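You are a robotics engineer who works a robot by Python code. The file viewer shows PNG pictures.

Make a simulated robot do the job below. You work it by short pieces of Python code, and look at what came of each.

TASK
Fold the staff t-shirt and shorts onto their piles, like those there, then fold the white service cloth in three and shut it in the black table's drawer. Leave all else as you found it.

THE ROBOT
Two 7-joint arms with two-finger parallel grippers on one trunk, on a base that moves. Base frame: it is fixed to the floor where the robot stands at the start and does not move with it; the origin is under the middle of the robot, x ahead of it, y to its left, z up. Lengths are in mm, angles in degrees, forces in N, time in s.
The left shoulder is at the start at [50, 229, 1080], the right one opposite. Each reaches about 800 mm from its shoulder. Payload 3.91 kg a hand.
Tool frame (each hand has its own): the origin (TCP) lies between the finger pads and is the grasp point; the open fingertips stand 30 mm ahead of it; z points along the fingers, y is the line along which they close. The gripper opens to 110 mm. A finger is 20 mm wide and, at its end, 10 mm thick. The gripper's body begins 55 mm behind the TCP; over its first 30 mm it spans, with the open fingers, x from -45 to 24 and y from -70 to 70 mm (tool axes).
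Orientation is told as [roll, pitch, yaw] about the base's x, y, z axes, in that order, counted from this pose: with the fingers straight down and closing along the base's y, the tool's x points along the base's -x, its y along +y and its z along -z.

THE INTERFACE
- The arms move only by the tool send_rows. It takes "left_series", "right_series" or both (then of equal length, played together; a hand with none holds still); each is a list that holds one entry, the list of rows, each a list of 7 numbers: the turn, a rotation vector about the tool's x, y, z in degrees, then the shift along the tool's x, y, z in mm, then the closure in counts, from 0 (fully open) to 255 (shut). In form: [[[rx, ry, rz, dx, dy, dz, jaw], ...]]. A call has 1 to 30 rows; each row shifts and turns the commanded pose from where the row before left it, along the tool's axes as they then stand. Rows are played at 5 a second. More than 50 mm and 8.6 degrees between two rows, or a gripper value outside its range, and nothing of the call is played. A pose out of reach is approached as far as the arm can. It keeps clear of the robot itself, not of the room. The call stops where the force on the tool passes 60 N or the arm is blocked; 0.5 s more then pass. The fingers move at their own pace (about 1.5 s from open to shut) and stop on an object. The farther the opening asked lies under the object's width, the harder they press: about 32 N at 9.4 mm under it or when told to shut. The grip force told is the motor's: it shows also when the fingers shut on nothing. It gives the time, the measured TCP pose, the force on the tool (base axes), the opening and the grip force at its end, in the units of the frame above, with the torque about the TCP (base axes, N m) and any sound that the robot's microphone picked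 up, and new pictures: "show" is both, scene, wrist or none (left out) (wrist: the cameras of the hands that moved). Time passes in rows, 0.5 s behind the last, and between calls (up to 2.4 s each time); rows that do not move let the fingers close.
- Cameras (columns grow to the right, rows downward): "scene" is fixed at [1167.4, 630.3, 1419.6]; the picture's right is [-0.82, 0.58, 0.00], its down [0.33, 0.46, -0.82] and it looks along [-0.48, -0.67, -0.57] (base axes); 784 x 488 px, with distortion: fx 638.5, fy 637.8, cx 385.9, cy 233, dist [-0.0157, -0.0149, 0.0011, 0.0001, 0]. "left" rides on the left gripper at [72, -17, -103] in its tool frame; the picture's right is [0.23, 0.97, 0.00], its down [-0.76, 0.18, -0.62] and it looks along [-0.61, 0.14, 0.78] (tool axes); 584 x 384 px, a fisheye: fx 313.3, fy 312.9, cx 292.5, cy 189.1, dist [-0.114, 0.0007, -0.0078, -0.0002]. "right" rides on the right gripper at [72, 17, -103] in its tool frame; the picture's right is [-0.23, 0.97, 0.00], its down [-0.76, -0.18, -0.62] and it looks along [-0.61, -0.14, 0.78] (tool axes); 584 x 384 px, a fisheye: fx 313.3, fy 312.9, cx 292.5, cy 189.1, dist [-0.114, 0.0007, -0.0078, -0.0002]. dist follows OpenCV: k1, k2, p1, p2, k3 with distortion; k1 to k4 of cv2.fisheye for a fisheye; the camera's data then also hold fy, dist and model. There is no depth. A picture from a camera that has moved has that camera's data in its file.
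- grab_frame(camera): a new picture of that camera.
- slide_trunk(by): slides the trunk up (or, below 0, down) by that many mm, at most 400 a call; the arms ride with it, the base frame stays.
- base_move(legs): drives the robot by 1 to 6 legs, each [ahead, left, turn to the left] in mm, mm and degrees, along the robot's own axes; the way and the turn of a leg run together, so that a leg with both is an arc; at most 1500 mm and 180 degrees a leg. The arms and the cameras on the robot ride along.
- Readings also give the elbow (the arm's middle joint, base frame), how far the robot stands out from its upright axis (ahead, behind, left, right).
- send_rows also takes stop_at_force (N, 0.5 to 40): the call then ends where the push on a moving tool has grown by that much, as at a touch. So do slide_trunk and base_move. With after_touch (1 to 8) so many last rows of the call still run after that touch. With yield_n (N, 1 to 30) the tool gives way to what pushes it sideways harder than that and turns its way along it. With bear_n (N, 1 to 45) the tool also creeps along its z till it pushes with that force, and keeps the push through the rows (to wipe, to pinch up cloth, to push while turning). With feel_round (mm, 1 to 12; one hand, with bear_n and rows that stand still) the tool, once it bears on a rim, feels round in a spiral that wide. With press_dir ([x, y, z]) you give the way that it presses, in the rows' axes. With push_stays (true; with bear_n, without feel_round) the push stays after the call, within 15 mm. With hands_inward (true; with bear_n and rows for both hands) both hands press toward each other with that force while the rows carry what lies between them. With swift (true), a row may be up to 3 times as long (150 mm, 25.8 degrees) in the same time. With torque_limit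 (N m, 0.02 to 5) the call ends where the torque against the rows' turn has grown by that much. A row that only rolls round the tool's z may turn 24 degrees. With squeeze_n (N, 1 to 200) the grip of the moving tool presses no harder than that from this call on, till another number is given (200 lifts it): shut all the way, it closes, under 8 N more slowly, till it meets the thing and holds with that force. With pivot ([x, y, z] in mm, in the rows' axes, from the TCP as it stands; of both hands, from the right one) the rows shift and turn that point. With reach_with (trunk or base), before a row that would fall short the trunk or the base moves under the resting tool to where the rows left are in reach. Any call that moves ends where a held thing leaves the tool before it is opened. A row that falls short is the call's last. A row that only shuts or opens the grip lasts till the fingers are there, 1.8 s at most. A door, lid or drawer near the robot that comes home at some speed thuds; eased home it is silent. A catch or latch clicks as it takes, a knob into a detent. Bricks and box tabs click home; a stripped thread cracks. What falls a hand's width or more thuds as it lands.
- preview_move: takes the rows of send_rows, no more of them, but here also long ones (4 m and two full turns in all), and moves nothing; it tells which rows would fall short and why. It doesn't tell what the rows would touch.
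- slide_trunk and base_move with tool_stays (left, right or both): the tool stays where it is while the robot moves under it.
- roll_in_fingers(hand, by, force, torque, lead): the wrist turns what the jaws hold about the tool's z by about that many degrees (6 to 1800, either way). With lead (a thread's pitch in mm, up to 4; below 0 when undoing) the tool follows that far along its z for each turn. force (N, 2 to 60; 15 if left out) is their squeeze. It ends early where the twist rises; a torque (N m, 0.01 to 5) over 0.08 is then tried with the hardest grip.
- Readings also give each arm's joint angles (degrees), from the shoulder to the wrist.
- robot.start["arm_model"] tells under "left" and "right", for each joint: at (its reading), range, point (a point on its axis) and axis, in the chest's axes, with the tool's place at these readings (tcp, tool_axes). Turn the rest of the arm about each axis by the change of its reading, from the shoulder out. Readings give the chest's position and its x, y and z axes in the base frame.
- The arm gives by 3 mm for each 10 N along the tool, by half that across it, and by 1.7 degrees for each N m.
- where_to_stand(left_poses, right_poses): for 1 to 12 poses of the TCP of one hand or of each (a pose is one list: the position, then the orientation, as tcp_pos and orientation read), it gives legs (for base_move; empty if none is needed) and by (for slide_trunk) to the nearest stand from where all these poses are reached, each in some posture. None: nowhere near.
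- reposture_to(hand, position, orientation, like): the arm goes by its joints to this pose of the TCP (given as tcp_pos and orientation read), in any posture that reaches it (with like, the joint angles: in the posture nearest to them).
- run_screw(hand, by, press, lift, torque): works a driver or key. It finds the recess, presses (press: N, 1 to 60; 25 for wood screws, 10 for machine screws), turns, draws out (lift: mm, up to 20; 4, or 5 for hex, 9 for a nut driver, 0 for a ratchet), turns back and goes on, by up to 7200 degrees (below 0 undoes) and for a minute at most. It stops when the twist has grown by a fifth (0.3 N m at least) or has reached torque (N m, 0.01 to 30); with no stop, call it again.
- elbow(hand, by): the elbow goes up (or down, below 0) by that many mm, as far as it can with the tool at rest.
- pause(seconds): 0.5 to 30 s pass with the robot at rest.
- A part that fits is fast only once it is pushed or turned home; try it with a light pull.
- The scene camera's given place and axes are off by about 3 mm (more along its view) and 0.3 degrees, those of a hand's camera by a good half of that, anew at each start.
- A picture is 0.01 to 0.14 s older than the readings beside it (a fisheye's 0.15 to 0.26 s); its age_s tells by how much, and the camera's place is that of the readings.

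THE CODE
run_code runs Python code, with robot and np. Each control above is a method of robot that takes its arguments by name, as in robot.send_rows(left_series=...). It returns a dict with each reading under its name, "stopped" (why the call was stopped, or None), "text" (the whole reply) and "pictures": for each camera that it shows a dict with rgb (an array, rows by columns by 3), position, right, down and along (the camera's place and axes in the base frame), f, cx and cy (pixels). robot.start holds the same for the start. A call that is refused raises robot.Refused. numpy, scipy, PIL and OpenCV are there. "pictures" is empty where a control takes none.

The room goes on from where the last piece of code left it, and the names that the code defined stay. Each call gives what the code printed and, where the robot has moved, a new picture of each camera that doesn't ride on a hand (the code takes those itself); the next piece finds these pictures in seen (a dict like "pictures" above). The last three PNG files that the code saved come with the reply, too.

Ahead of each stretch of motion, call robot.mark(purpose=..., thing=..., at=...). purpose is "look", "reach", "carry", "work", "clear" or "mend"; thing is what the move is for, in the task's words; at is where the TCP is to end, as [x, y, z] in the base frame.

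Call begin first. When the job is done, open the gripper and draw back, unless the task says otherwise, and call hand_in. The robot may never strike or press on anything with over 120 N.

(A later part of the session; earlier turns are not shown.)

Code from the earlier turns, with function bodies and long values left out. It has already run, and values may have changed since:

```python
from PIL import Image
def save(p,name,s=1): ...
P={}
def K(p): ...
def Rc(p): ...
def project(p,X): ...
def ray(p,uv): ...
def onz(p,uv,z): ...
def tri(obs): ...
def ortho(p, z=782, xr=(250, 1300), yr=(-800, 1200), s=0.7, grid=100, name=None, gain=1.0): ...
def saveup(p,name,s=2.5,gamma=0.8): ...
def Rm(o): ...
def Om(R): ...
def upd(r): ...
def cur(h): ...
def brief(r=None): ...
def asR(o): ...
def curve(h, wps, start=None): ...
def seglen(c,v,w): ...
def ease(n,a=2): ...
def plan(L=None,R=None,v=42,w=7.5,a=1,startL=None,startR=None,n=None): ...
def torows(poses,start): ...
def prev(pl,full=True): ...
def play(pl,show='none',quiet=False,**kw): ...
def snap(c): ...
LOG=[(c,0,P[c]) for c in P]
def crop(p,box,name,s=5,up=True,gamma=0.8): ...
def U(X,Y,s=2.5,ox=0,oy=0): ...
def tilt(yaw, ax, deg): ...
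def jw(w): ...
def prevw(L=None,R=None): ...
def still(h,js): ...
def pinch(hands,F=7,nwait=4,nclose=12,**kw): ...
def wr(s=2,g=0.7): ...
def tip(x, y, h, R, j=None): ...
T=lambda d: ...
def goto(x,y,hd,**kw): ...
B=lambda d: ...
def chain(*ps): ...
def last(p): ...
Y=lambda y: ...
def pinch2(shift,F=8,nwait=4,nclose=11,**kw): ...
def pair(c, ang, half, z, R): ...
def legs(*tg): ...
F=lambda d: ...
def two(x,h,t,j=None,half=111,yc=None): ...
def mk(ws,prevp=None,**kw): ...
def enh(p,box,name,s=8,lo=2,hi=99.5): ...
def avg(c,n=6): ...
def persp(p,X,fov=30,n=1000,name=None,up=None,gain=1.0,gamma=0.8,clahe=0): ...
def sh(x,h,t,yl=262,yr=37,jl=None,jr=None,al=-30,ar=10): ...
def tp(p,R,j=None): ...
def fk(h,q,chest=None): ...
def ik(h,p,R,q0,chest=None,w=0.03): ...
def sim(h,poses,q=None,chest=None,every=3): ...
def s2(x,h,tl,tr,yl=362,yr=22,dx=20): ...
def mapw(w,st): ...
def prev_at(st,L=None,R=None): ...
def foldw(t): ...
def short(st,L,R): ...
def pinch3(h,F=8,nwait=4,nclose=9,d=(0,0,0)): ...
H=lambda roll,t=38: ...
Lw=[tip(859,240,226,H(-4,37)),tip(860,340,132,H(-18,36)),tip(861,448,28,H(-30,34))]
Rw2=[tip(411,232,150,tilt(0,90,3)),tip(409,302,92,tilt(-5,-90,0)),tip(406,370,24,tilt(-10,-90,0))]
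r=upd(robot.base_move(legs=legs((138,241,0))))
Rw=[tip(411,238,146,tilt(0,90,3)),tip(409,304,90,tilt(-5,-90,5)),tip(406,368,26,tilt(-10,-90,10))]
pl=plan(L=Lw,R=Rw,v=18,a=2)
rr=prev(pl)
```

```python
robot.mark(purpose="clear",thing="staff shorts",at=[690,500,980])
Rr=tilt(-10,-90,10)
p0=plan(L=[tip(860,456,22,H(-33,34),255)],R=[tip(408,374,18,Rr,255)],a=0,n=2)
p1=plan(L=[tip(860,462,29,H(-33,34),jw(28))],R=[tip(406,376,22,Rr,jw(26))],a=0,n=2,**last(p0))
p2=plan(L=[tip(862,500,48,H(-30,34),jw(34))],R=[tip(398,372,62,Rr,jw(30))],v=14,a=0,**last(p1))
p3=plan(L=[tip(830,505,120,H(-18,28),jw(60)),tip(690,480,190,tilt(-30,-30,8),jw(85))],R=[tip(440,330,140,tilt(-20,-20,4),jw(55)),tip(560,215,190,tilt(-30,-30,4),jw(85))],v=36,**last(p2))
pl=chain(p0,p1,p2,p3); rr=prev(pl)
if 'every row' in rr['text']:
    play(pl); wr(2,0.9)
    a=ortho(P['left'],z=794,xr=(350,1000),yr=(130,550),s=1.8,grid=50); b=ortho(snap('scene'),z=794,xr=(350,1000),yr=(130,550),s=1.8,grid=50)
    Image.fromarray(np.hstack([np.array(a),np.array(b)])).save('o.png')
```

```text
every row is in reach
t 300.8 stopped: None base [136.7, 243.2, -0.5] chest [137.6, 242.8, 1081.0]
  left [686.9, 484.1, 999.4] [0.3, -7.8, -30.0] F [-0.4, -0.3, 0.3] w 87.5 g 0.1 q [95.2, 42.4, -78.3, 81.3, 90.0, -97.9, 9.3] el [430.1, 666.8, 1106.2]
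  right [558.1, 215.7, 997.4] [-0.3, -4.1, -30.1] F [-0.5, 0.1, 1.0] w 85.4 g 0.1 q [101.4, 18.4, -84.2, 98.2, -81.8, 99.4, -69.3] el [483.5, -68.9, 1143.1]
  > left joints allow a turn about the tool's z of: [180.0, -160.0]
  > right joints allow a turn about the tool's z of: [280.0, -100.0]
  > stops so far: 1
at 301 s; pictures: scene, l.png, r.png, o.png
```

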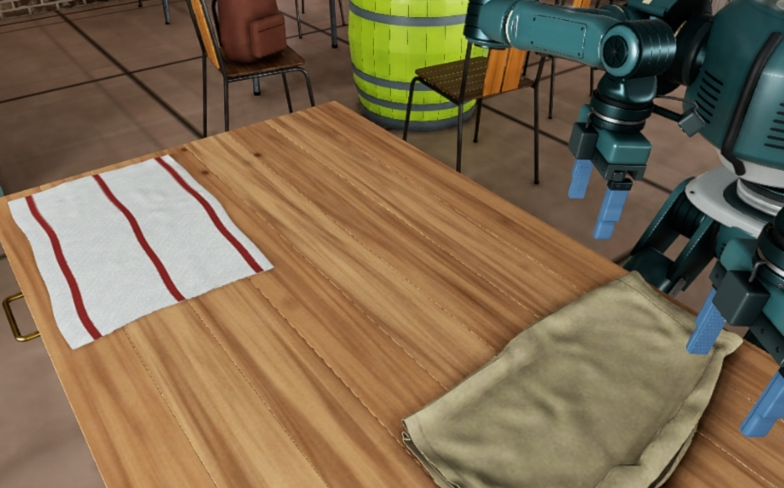

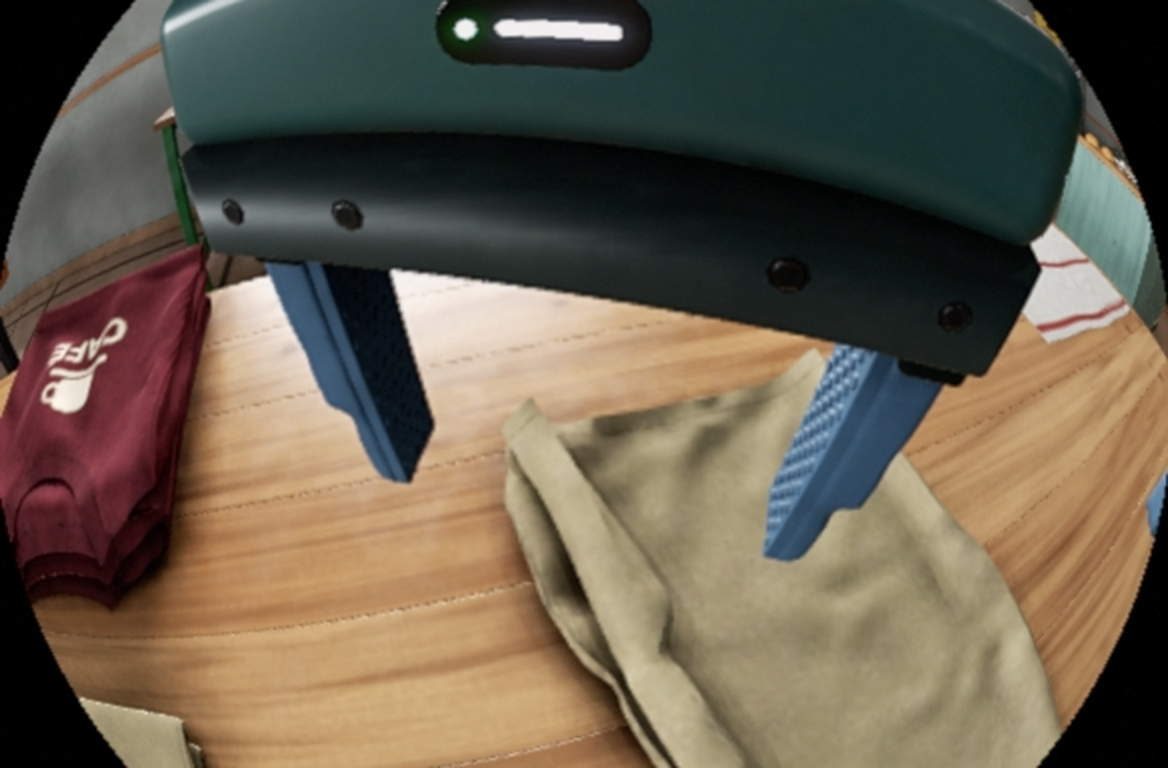

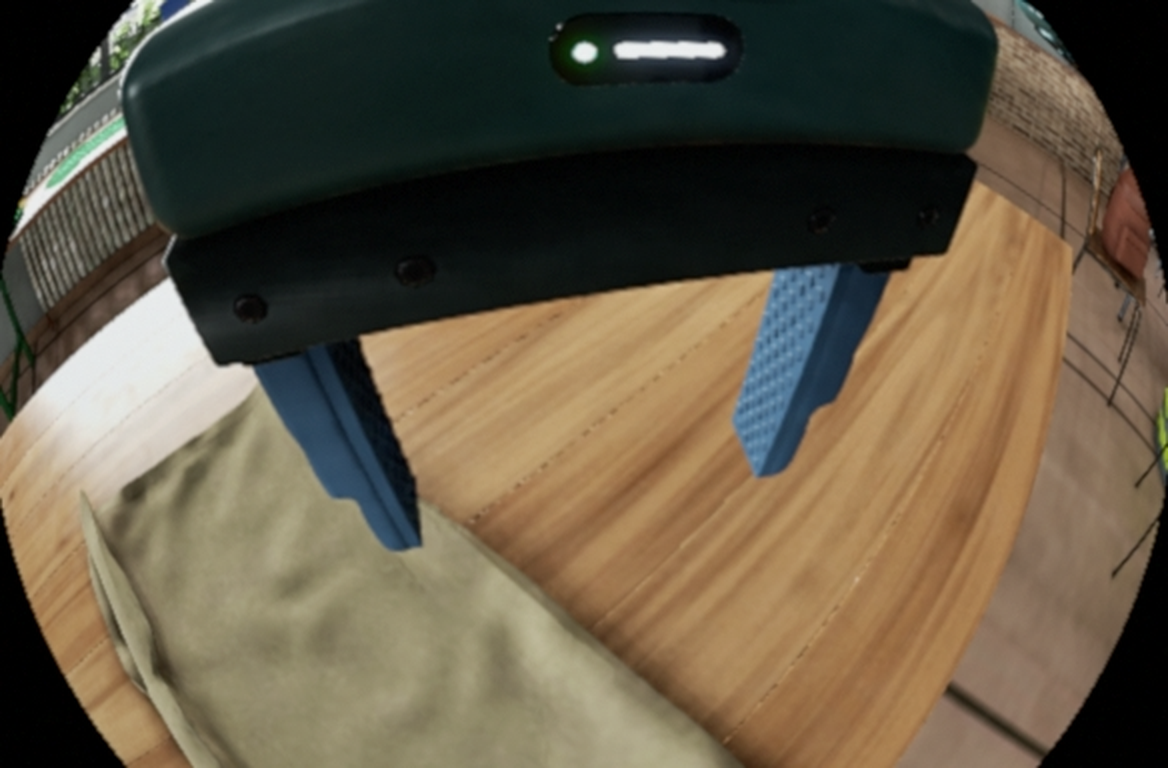

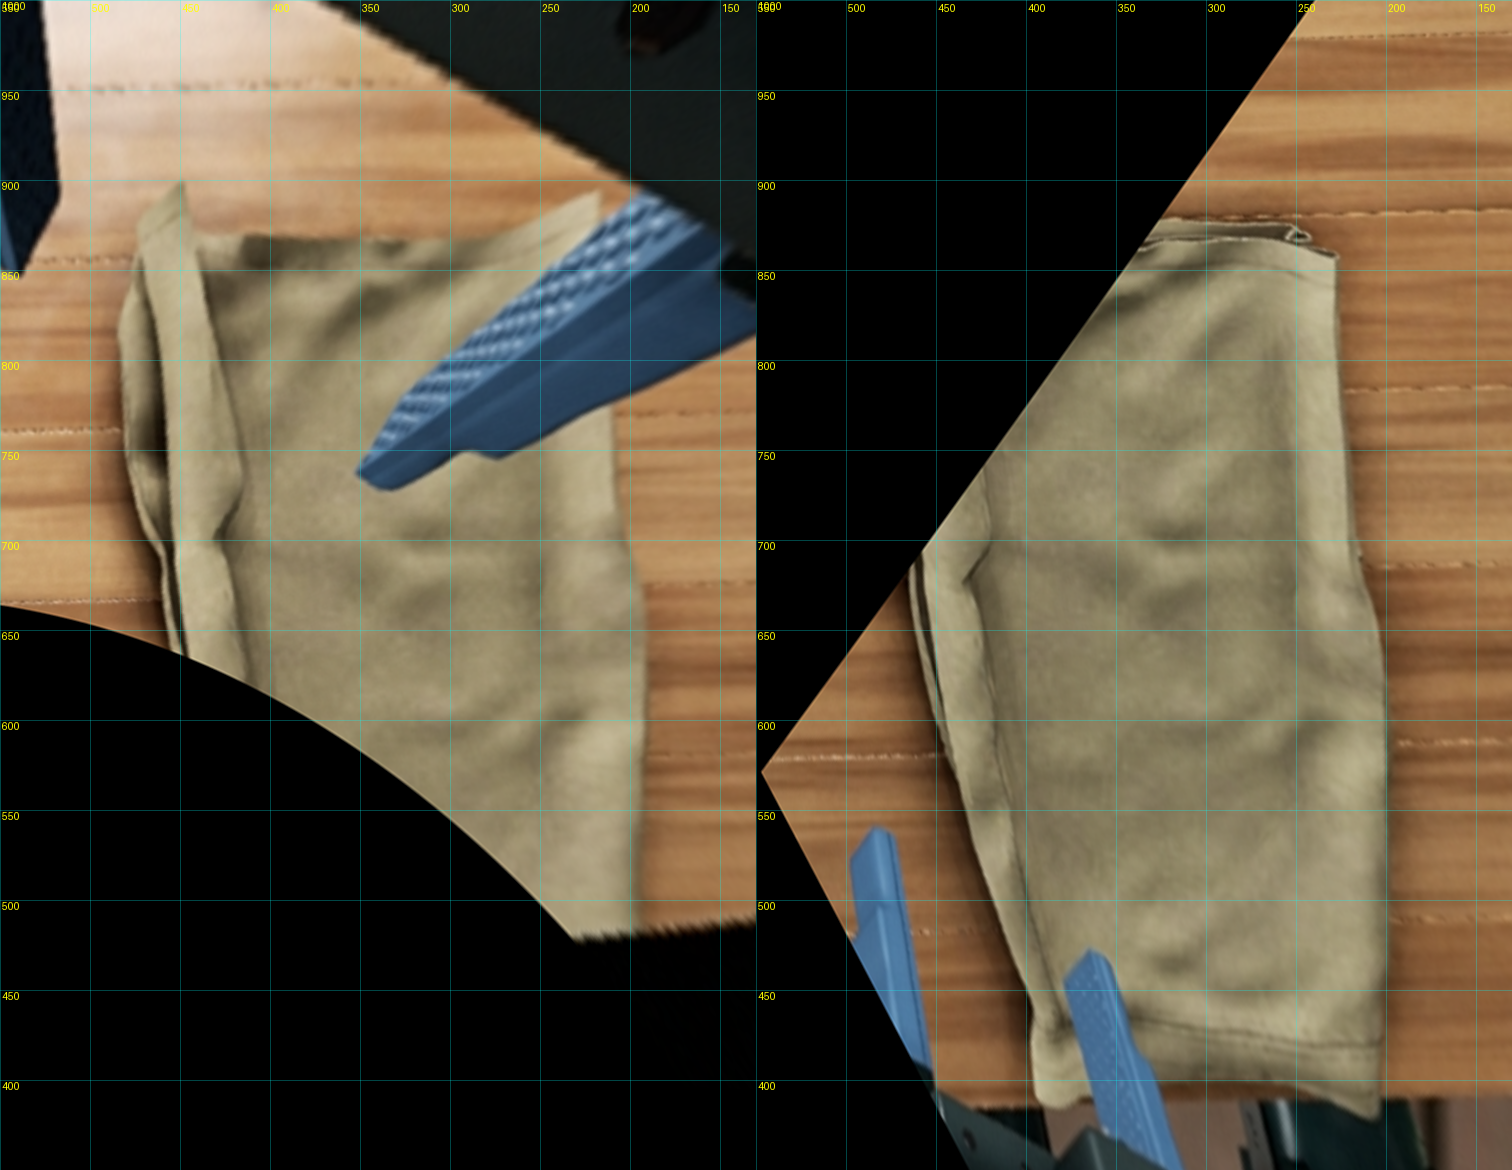

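```python
brief()
p=avg('scene',8)
im=Image.fromarray(p['rgb']).resize((1568,976),Image.LANCZOS); im.save('s.png')
ortho(p,z=790,xr=(330,1000),yr=(100,1060),s=1.5,grid=50,name='o.png',gain=1.6)
snap('left');snap('right')
a=np.concatenate([P['left']['rgb'][::-1,::-1],P['right']['rgb'][::-1,::-1]],1)
Image.fromarray((255*(a/255.)**0.7).astype(np.uint8)).resize((1752,576),Image.LANCZOS).save('w.png')
```

```text
t 300.8 stopped: None base [136.7, 243.2, -0.5] chest [137.6, 242.8, 1081.0]
  left [686.9, 484.1, 999.4] [0.3, -7.8, -30.0] F [-0.4, -0.3, 0.3] w 87.5 g 0.1 q [95.2, 42.4, -78.3, 81.3, 90.0, -97.9, 9.3] el [430.1, 666.8, 1106.2]
  right [558.1, 215.7, 997.4] [-0.3, -4.1, -30.1] F [-0.5, 0.1, 1.0] w 85.4 g 0.1 q [101.4, 18.4, -84.2, 98.2, -81.8, 99.4, -69.3] el [483.5, -68.9, 1143.1]
  > left joints allow a turn about the tool's z of: [180.0, -160.0]
  > right joints allow a turn about the tool's z of: [280.0, -100.0]
  > stops so far: 1
at 301 s; pictures: s.png, o.png, w.png
```

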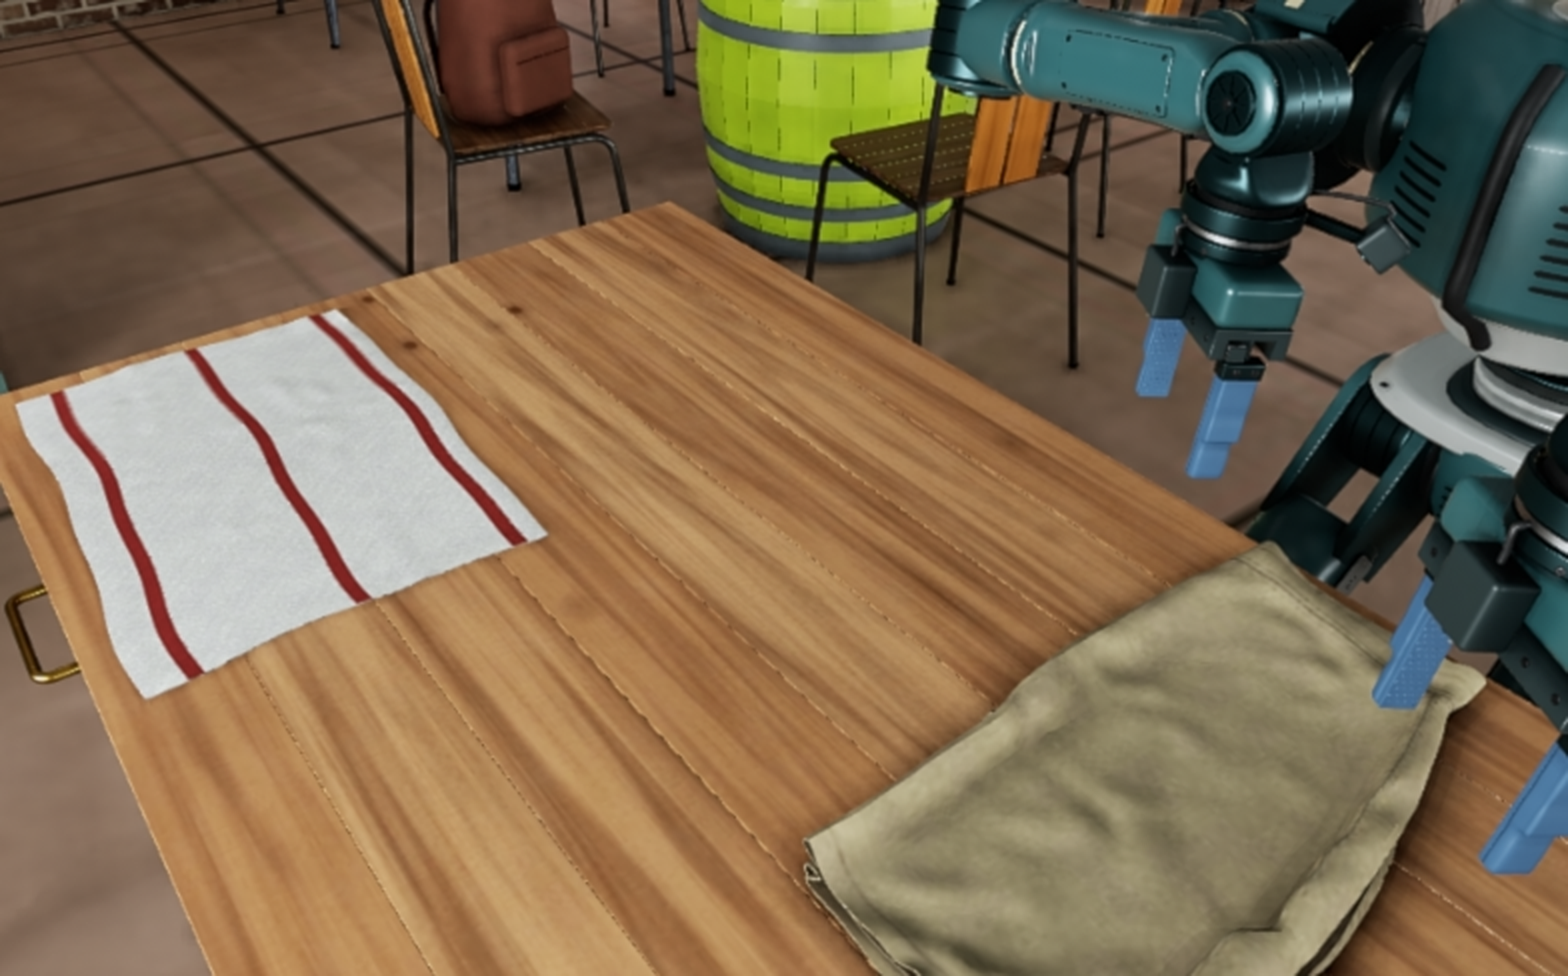

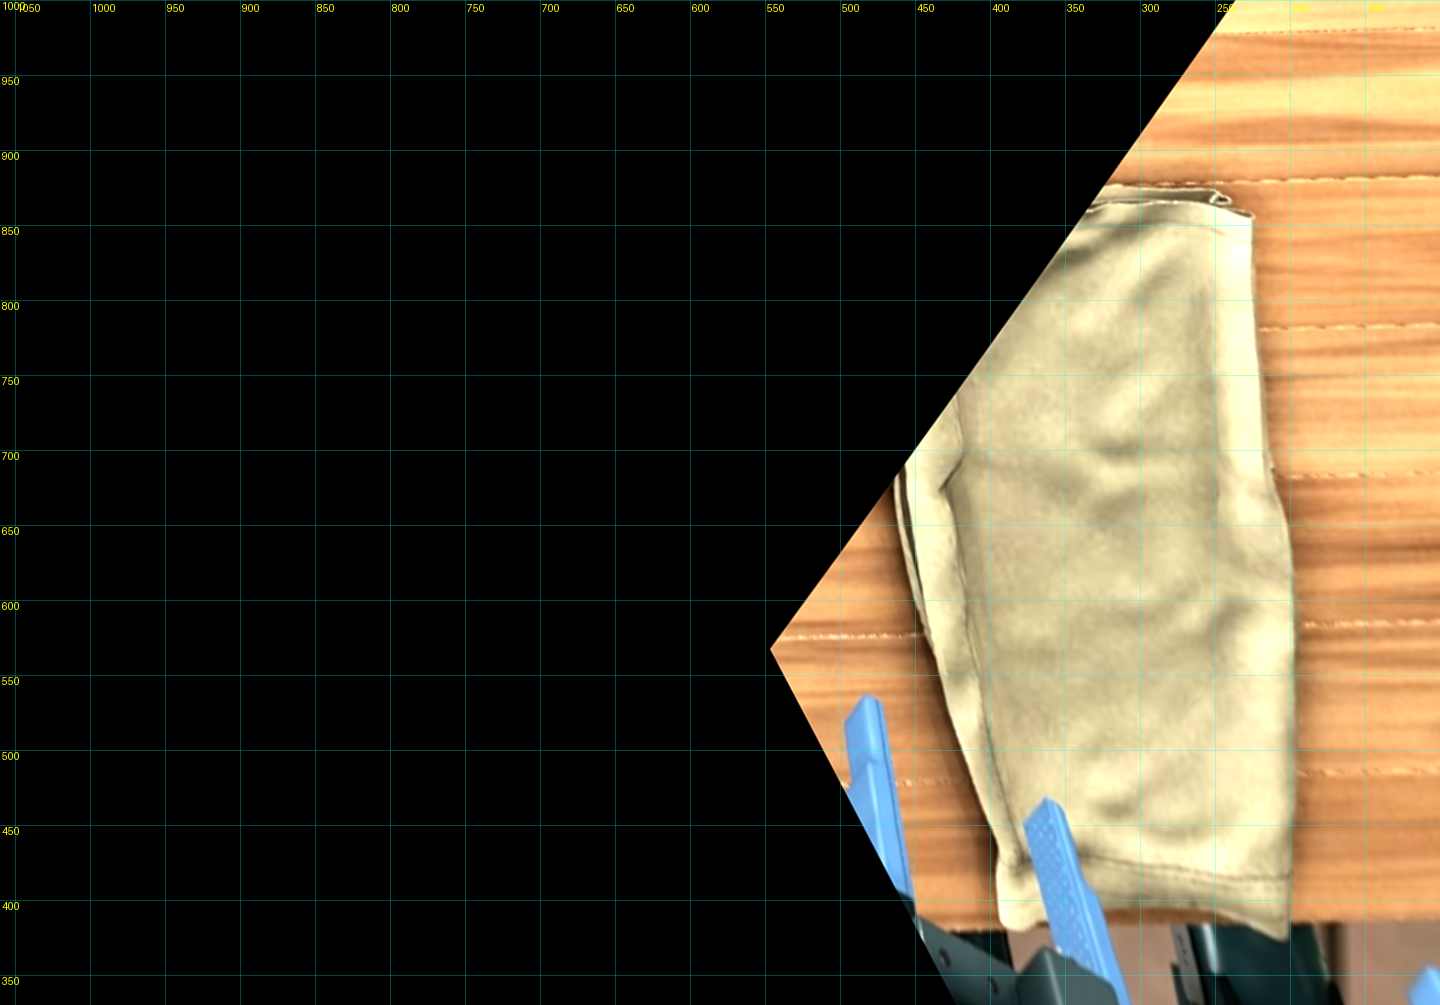

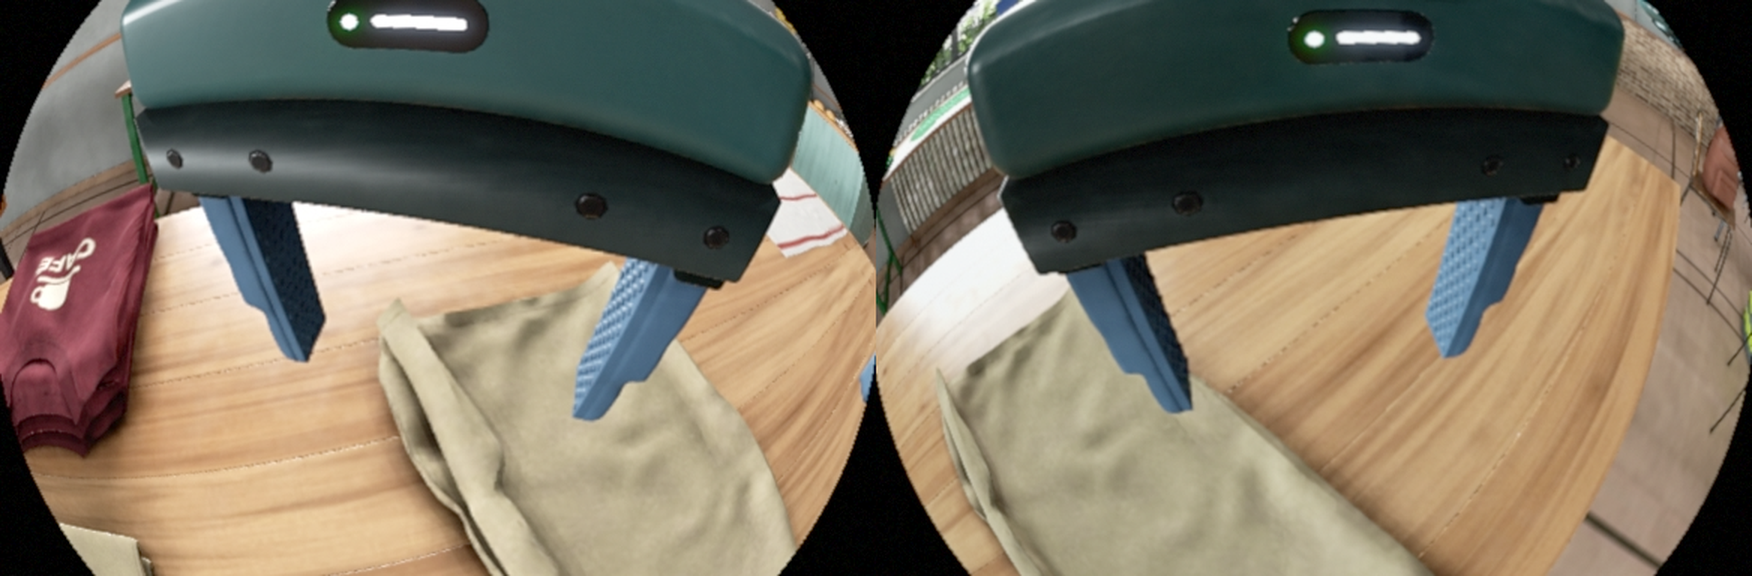

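```python
p=avg('left',8)
saveup(p,'l.png',2.5,0.75)
ortho(p,z=790,xr=(450,1000),yr=(150,760),s=1.8,grid=50,name='o.png',gain=1.1)
print([(i,c,t) for i,(c,t,_) in enumerate(LOG)])
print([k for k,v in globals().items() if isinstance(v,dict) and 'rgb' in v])
```

```text
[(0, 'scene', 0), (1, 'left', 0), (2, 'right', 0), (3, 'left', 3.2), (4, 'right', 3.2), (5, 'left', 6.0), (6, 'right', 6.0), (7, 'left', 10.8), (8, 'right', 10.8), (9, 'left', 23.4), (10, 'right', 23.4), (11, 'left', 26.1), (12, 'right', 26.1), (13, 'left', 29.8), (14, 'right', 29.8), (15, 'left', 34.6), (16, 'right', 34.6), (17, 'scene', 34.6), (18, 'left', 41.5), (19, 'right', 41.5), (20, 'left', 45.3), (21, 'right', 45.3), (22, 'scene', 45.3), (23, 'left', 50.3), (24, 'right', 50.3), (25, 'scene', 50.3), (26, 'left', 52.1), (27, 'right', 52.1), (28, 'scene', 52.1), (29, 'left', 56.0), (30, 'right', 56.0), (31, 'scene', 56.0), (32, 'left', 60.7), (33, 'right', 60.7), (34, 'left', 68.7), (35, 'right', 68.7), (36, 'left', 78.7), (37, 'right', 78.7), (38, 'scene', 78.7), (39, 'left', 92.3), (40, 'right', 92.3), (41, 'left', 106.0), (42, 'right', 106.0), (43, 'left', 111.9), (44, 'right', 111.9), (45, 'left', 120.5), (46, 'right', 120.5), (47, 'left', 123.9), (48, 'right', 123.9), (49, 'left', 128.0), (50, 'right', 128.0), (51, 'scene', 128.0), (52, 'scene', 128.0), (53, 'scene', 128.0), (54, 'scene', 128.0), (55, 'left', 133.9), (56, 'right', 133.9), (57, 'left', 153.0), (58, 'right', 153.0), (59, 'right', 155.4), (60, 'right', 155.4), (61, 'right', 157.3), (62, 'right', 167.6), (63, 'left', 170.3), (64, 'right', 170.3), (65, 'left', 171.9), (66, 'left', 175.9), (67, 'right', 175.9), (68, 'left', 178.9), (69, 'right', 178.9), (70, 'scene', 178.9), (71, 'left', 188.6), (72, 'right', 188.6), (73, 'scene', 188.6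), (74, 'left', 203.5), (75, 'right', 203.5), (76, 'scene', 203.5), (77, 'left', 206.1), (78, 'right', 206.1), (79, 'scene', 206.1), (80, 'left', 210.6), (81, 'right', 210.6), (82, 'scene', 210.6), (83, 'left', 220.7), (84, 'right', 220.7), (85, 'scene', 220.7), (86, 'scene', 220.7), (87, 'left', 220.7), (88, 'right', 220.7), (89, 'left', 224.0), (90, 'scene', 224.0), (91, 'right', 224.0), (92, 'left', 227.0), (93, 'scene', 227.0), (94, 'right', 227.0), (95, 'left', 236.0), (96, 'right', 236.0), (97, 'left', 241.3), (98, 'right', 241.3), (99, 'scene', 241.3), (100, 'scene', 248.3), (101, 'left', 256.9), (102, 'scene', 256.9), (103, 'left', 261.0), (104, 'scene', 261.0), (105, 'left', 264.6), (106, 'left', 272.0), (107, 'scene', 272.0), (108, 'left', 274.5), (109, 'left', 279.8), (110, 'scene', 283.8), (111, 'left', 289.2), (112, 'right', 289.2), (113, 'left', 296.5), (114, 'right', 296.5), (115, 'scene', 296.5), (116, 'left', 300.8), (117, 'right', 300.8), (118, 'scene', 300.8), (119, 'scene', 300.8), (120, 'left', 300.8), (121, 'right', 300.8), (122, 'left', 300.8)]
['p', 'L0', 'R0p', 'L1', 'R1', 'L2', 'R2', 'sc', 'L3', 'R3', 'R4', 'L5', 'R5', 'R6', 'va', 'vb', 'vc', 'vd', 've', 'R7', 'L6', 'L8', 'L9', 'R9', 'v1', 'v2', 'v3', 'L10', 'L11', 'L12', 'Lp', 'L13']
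at 301 s; pictures: l.png, o.png
```

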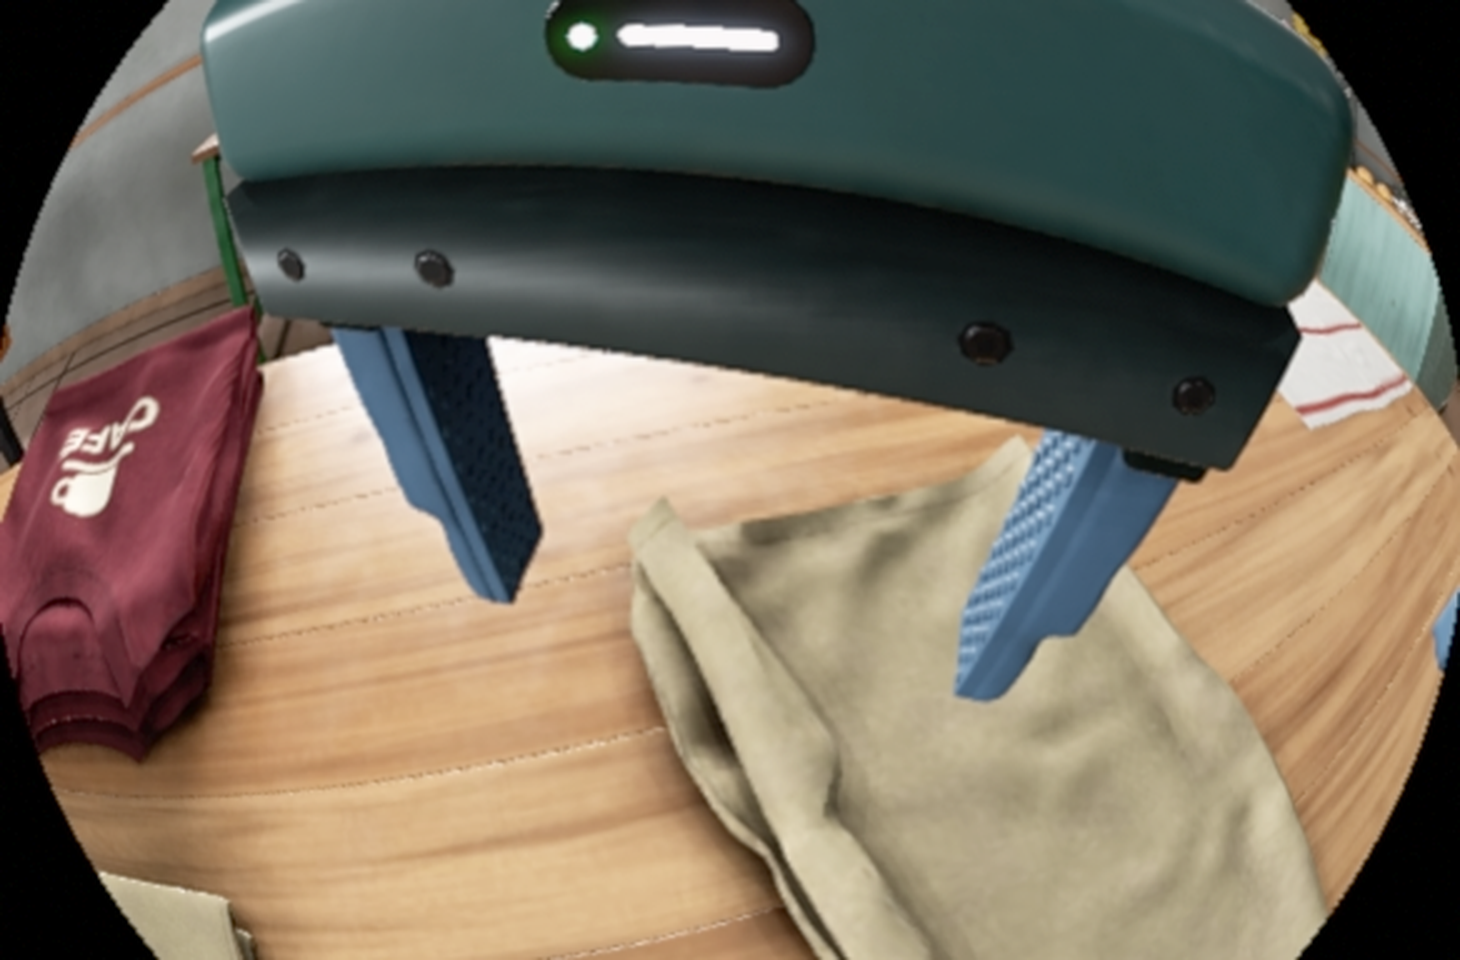

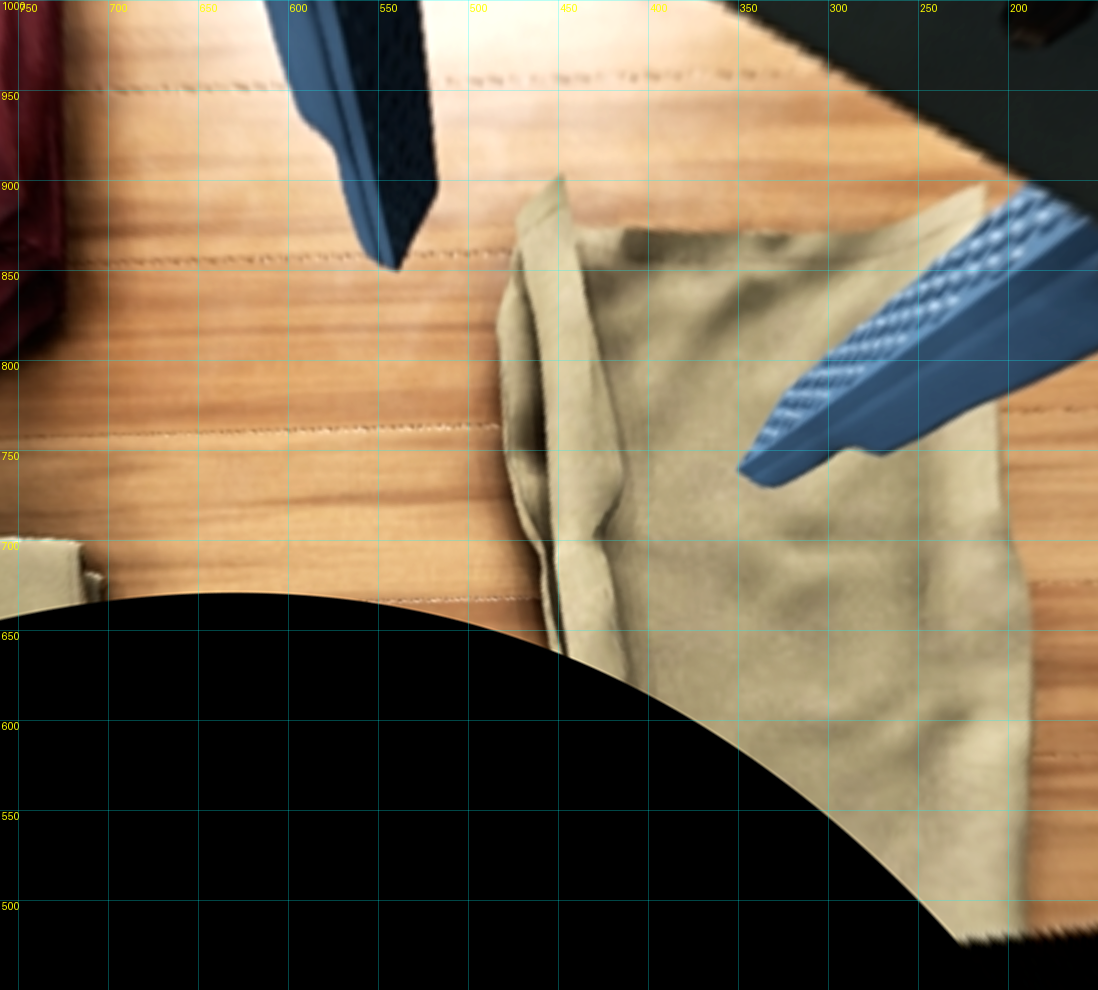

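```python
sc=LOG[119][2]; lf=LOG[122][2]; rt=LOG[121][2]
def pair(a,b,z=790):
    return tri([(sc,project(sc,np.array([*a,z],float))),(lf,project(lf,np.array([*b,z],float)))])
print('notch',pair((673,433),(702,430)))
print('inner hem corner',pair((857,226),(898,214)))
print('dimple',pair((702,315),(705,300)))
print('dimple2',pair((595,237),(603,228)))
print(lf['position'])
# pile pictures
for i in (71,68,66): 
    print(i,LOG[i][2]['position'])
ims=[]
for z in (785,795,805):
    a=ortho(sc,z=z,xr=(560,900),yr=(180,520),s=1.5,grid=50,gain=1.5); b=ortho(lf,z=z,xr=(560,900),yr=(180,520),s=1.5,grid=50,gain=1.1)
    ims.append(np.concatenate([np.array(a),np.array(b)],0))
Image.fromarray(np.concatenate(ims,1)).save('o.png')
```

```text
notch (array([693.1, 439.1, 816. ]), [2.0, 2.0])
inner hem corner (array([870.3, 242.8, 817.8]), [1.0, 1.0])
dimple (array([702.9, 311.2, 795.5]), [6.0, 6.0])
dimple2 (array([603.4, 241.5, 801.2]), [2.2, 2.2])
[ 602.8  511.5 1091.9]
71 [ 427.9  503.1 1374.5]
68 [ 418.8 -169.9 1150.2]
66 [ 429.6 -262.4  909.6]
at 301 s; pictures: o.png
```

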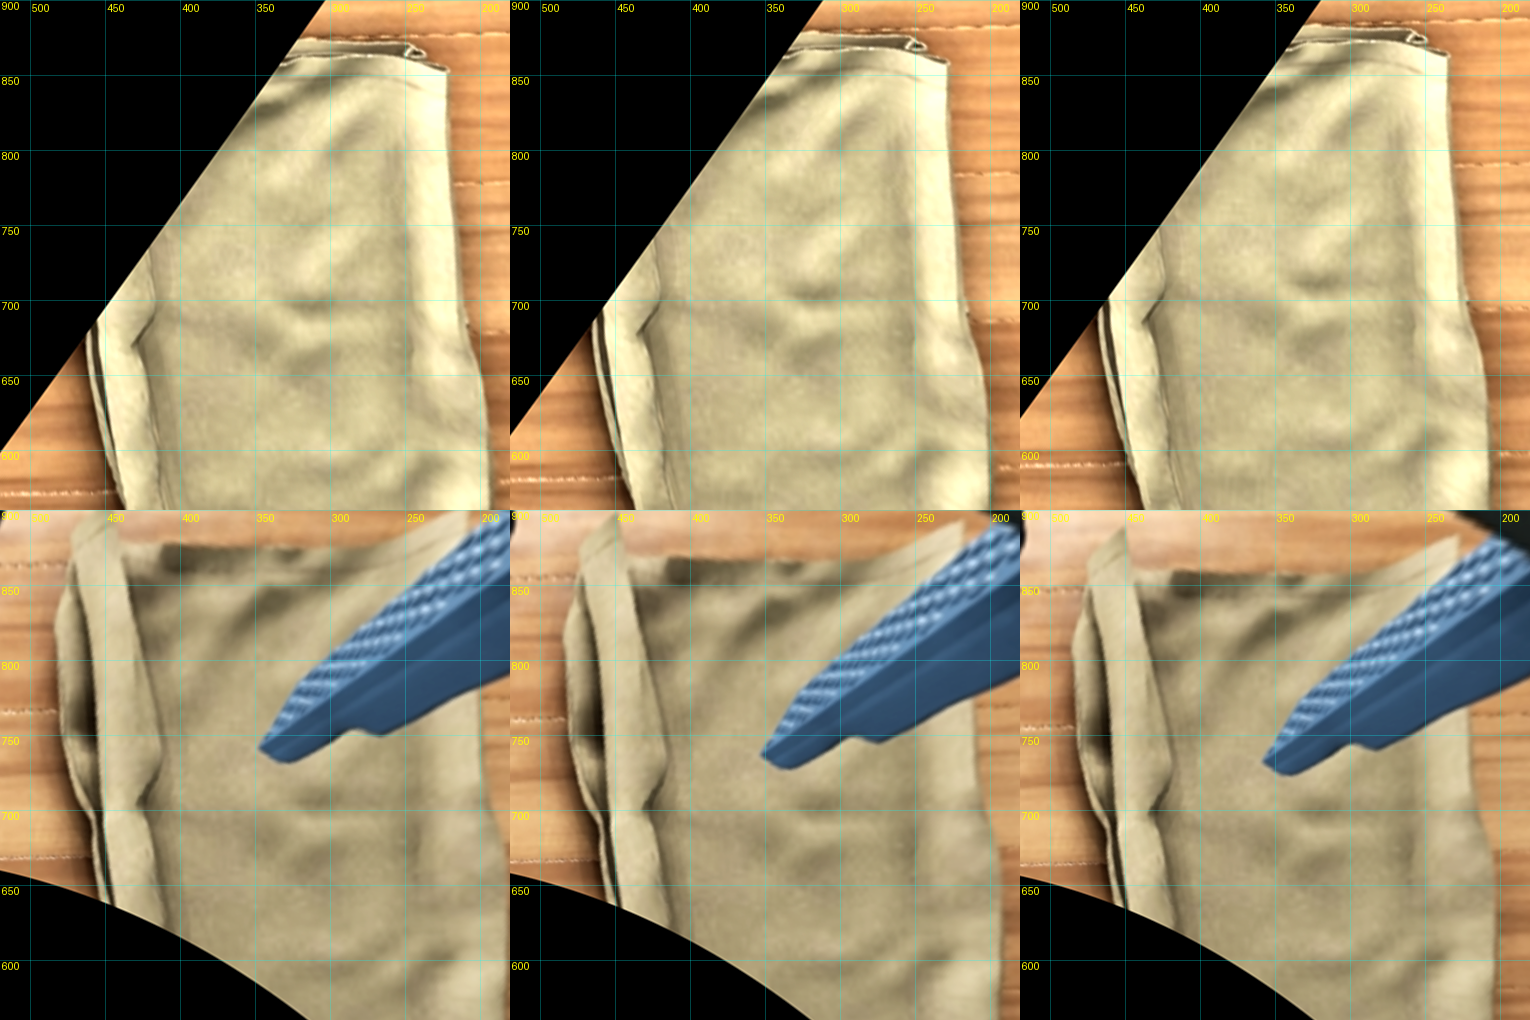

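```python
ims=[]
for i in (39,41,43,45,47,49,71,74):
    p=LOG[i][2]
    ims.append(np.array(ortho(p,z=803,xr=(370,770),yr=(650,1050),s=1.0,grid=50,gain=1.0)))
Image.fromarray(np.concatenate([np.concatenate(ims[:4],1),np.concatenate(ims[4:],1)],0)).save('o.png')
ims=[]
for i in (40,42,44,46,48,50,5,7):
    p=LOG[i][2]
    ims.append(np.array(ortho(p,z=803,xr=(370,770),yr=(650,1050),s=1.0,grid=50,gain=1.0)))
Image.fromarray(np.concatenate([np.concatenate(ims[:4],1),np.concatenate(ims[4:],1)],0)).save('o2.png')
```

```text
at 301 s; pictures: o.png, o2.png
```

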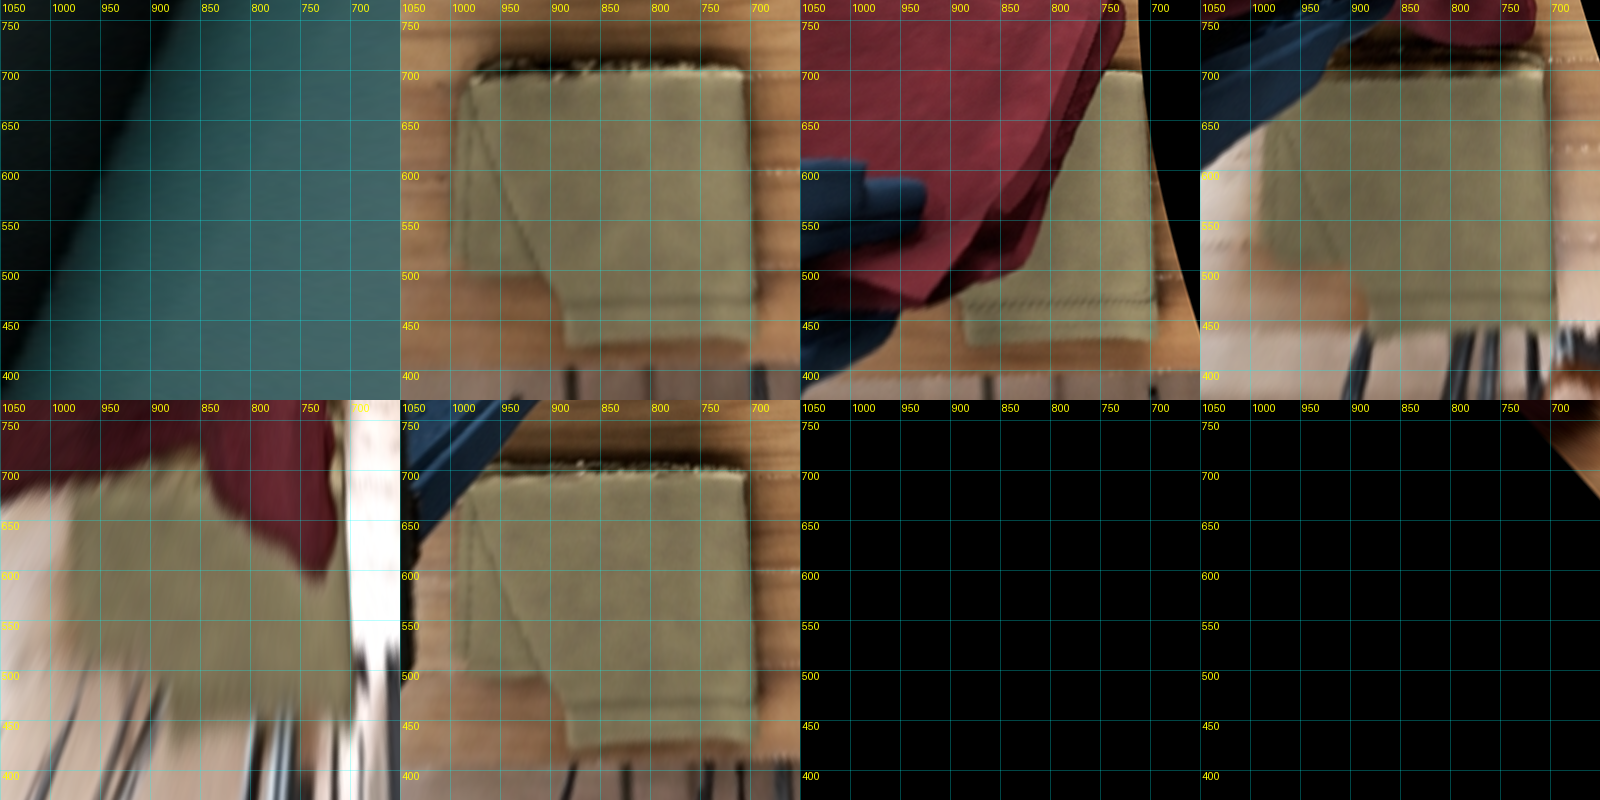

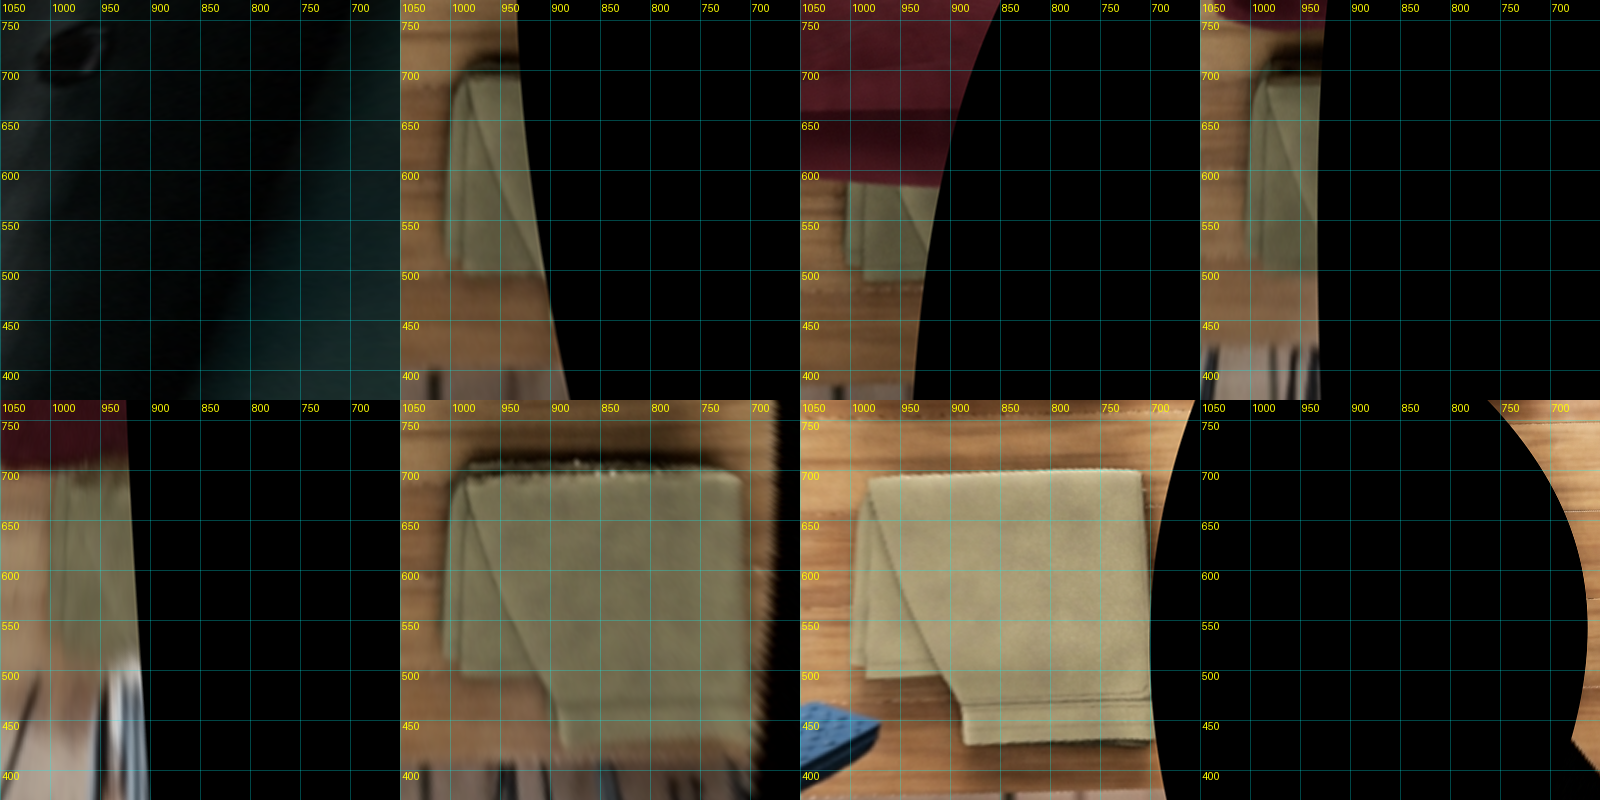

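```python
Rg=Y(-88.5)
Lw=[tip(738,405,85,Y(-80),jw(106)),tip(745,388,24,Rg,jw(108)),tip(745,402,18,Rg,jw(108)),tip(745,450,17,Rg,jw(108)),tip(742,498,19,Rg,jw(108)),tip(715,505,75,Rg,jw(98))]
p1=plan(L=Lw[:2],v=42)
p2=plan(L=Lw[2:],v=18,**last(p1))
pl=chain(p1,p2)
print(len(p1['left']),len(p2['left']))
rr=prev(pl)
if 'every row' in rr['text']:
    robot.mark(purpose='work',thing='shorts (smooth the rolled side seam)',at=[715,505,885])
    play(pl)
    p=avg('left',4); saveup(p,'l.png',2,0.75)
    ortho(p,z=798,xr=(500,950),yr=(200,600),s=1.8,grid=50,name='o.png',gain=1.1)
```

```text
10 11
every row is in reach
t 305.6 stopped: None base [136.7, 243.2, -0.5] chest [136.4, 241.5, 1079.8]
  left [712.7, 505.1, 886.0] [0.2, -0.2, -88.7] F [0.5, -0.1, -0.4] w 97.5 g 0.1 q [86.4, 37.4, -84.3, 68.5, 86.2, -92.0, -57.6] el [443.6, 647.1, 1065.0]
  right [558.0, 216.0, 997.4] [-0.3, -4.2, -30.1] F [-0.1, 0.1, 0.1] w 85.4 g 0.0 q [101.5, 18.3, -84.1, 98.2, -81.6, 99.5, -69.3] el [480.9, -68.9, 1143.5]
  > left joints allow a turn about the tool's z of: [110.0, -230.0]
  > stops so far: 1
at 306 s; pictures: scene, l.png, o.png
```

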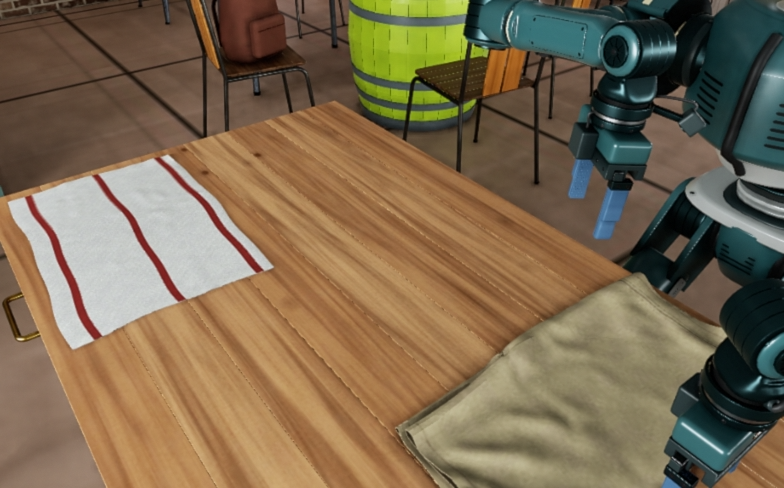

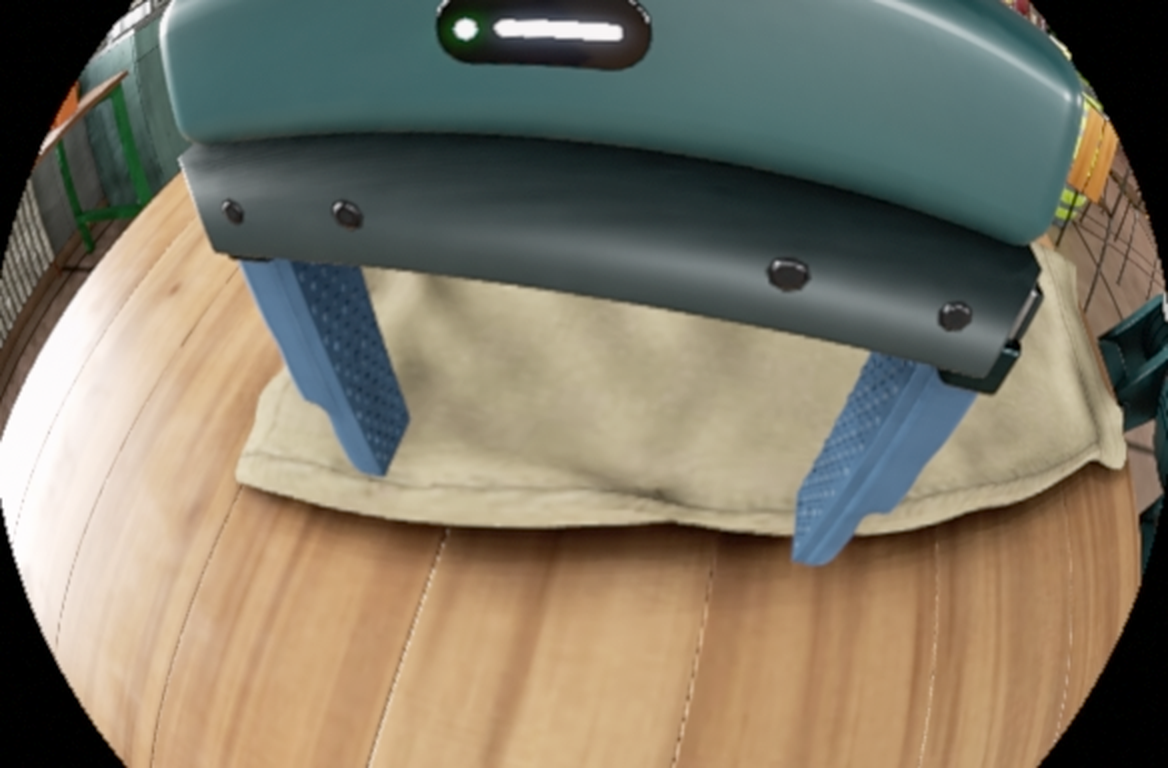

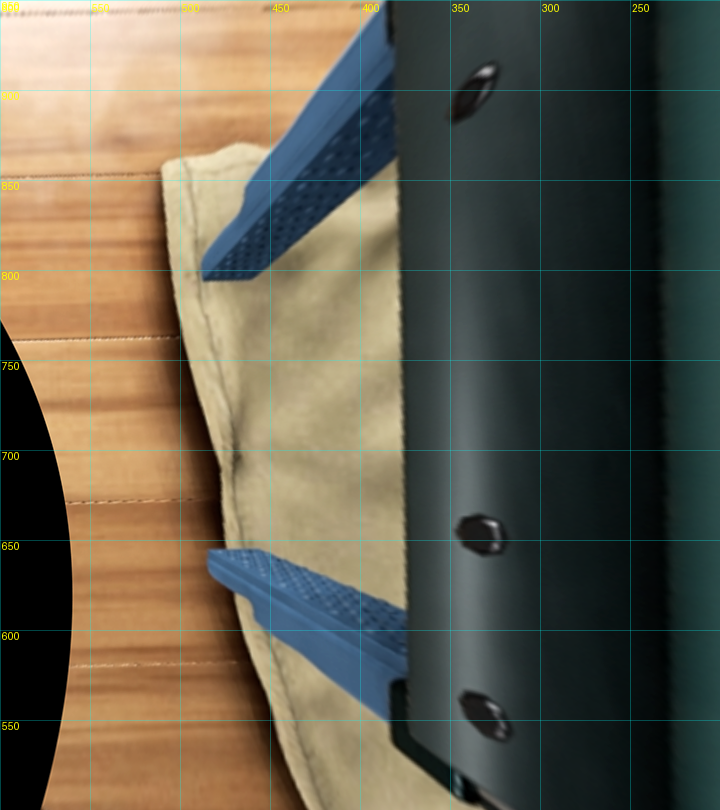

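```python
p=avg('scene',8)
ortho(p,z=797,xr=(330,930),yr=(130,560),s=2,grid=50,name='o.png',gain=1.45)
p=avg('right',4); saveup(p,'r.png',2,0.75)
ortho(p,z=797,xr=(330,930),yr=(130,560),s=2,grid=50,name='o2.png',gain=1.1)
```

```text
at 306 s; pictures: o.png, r.png, o2.png
```

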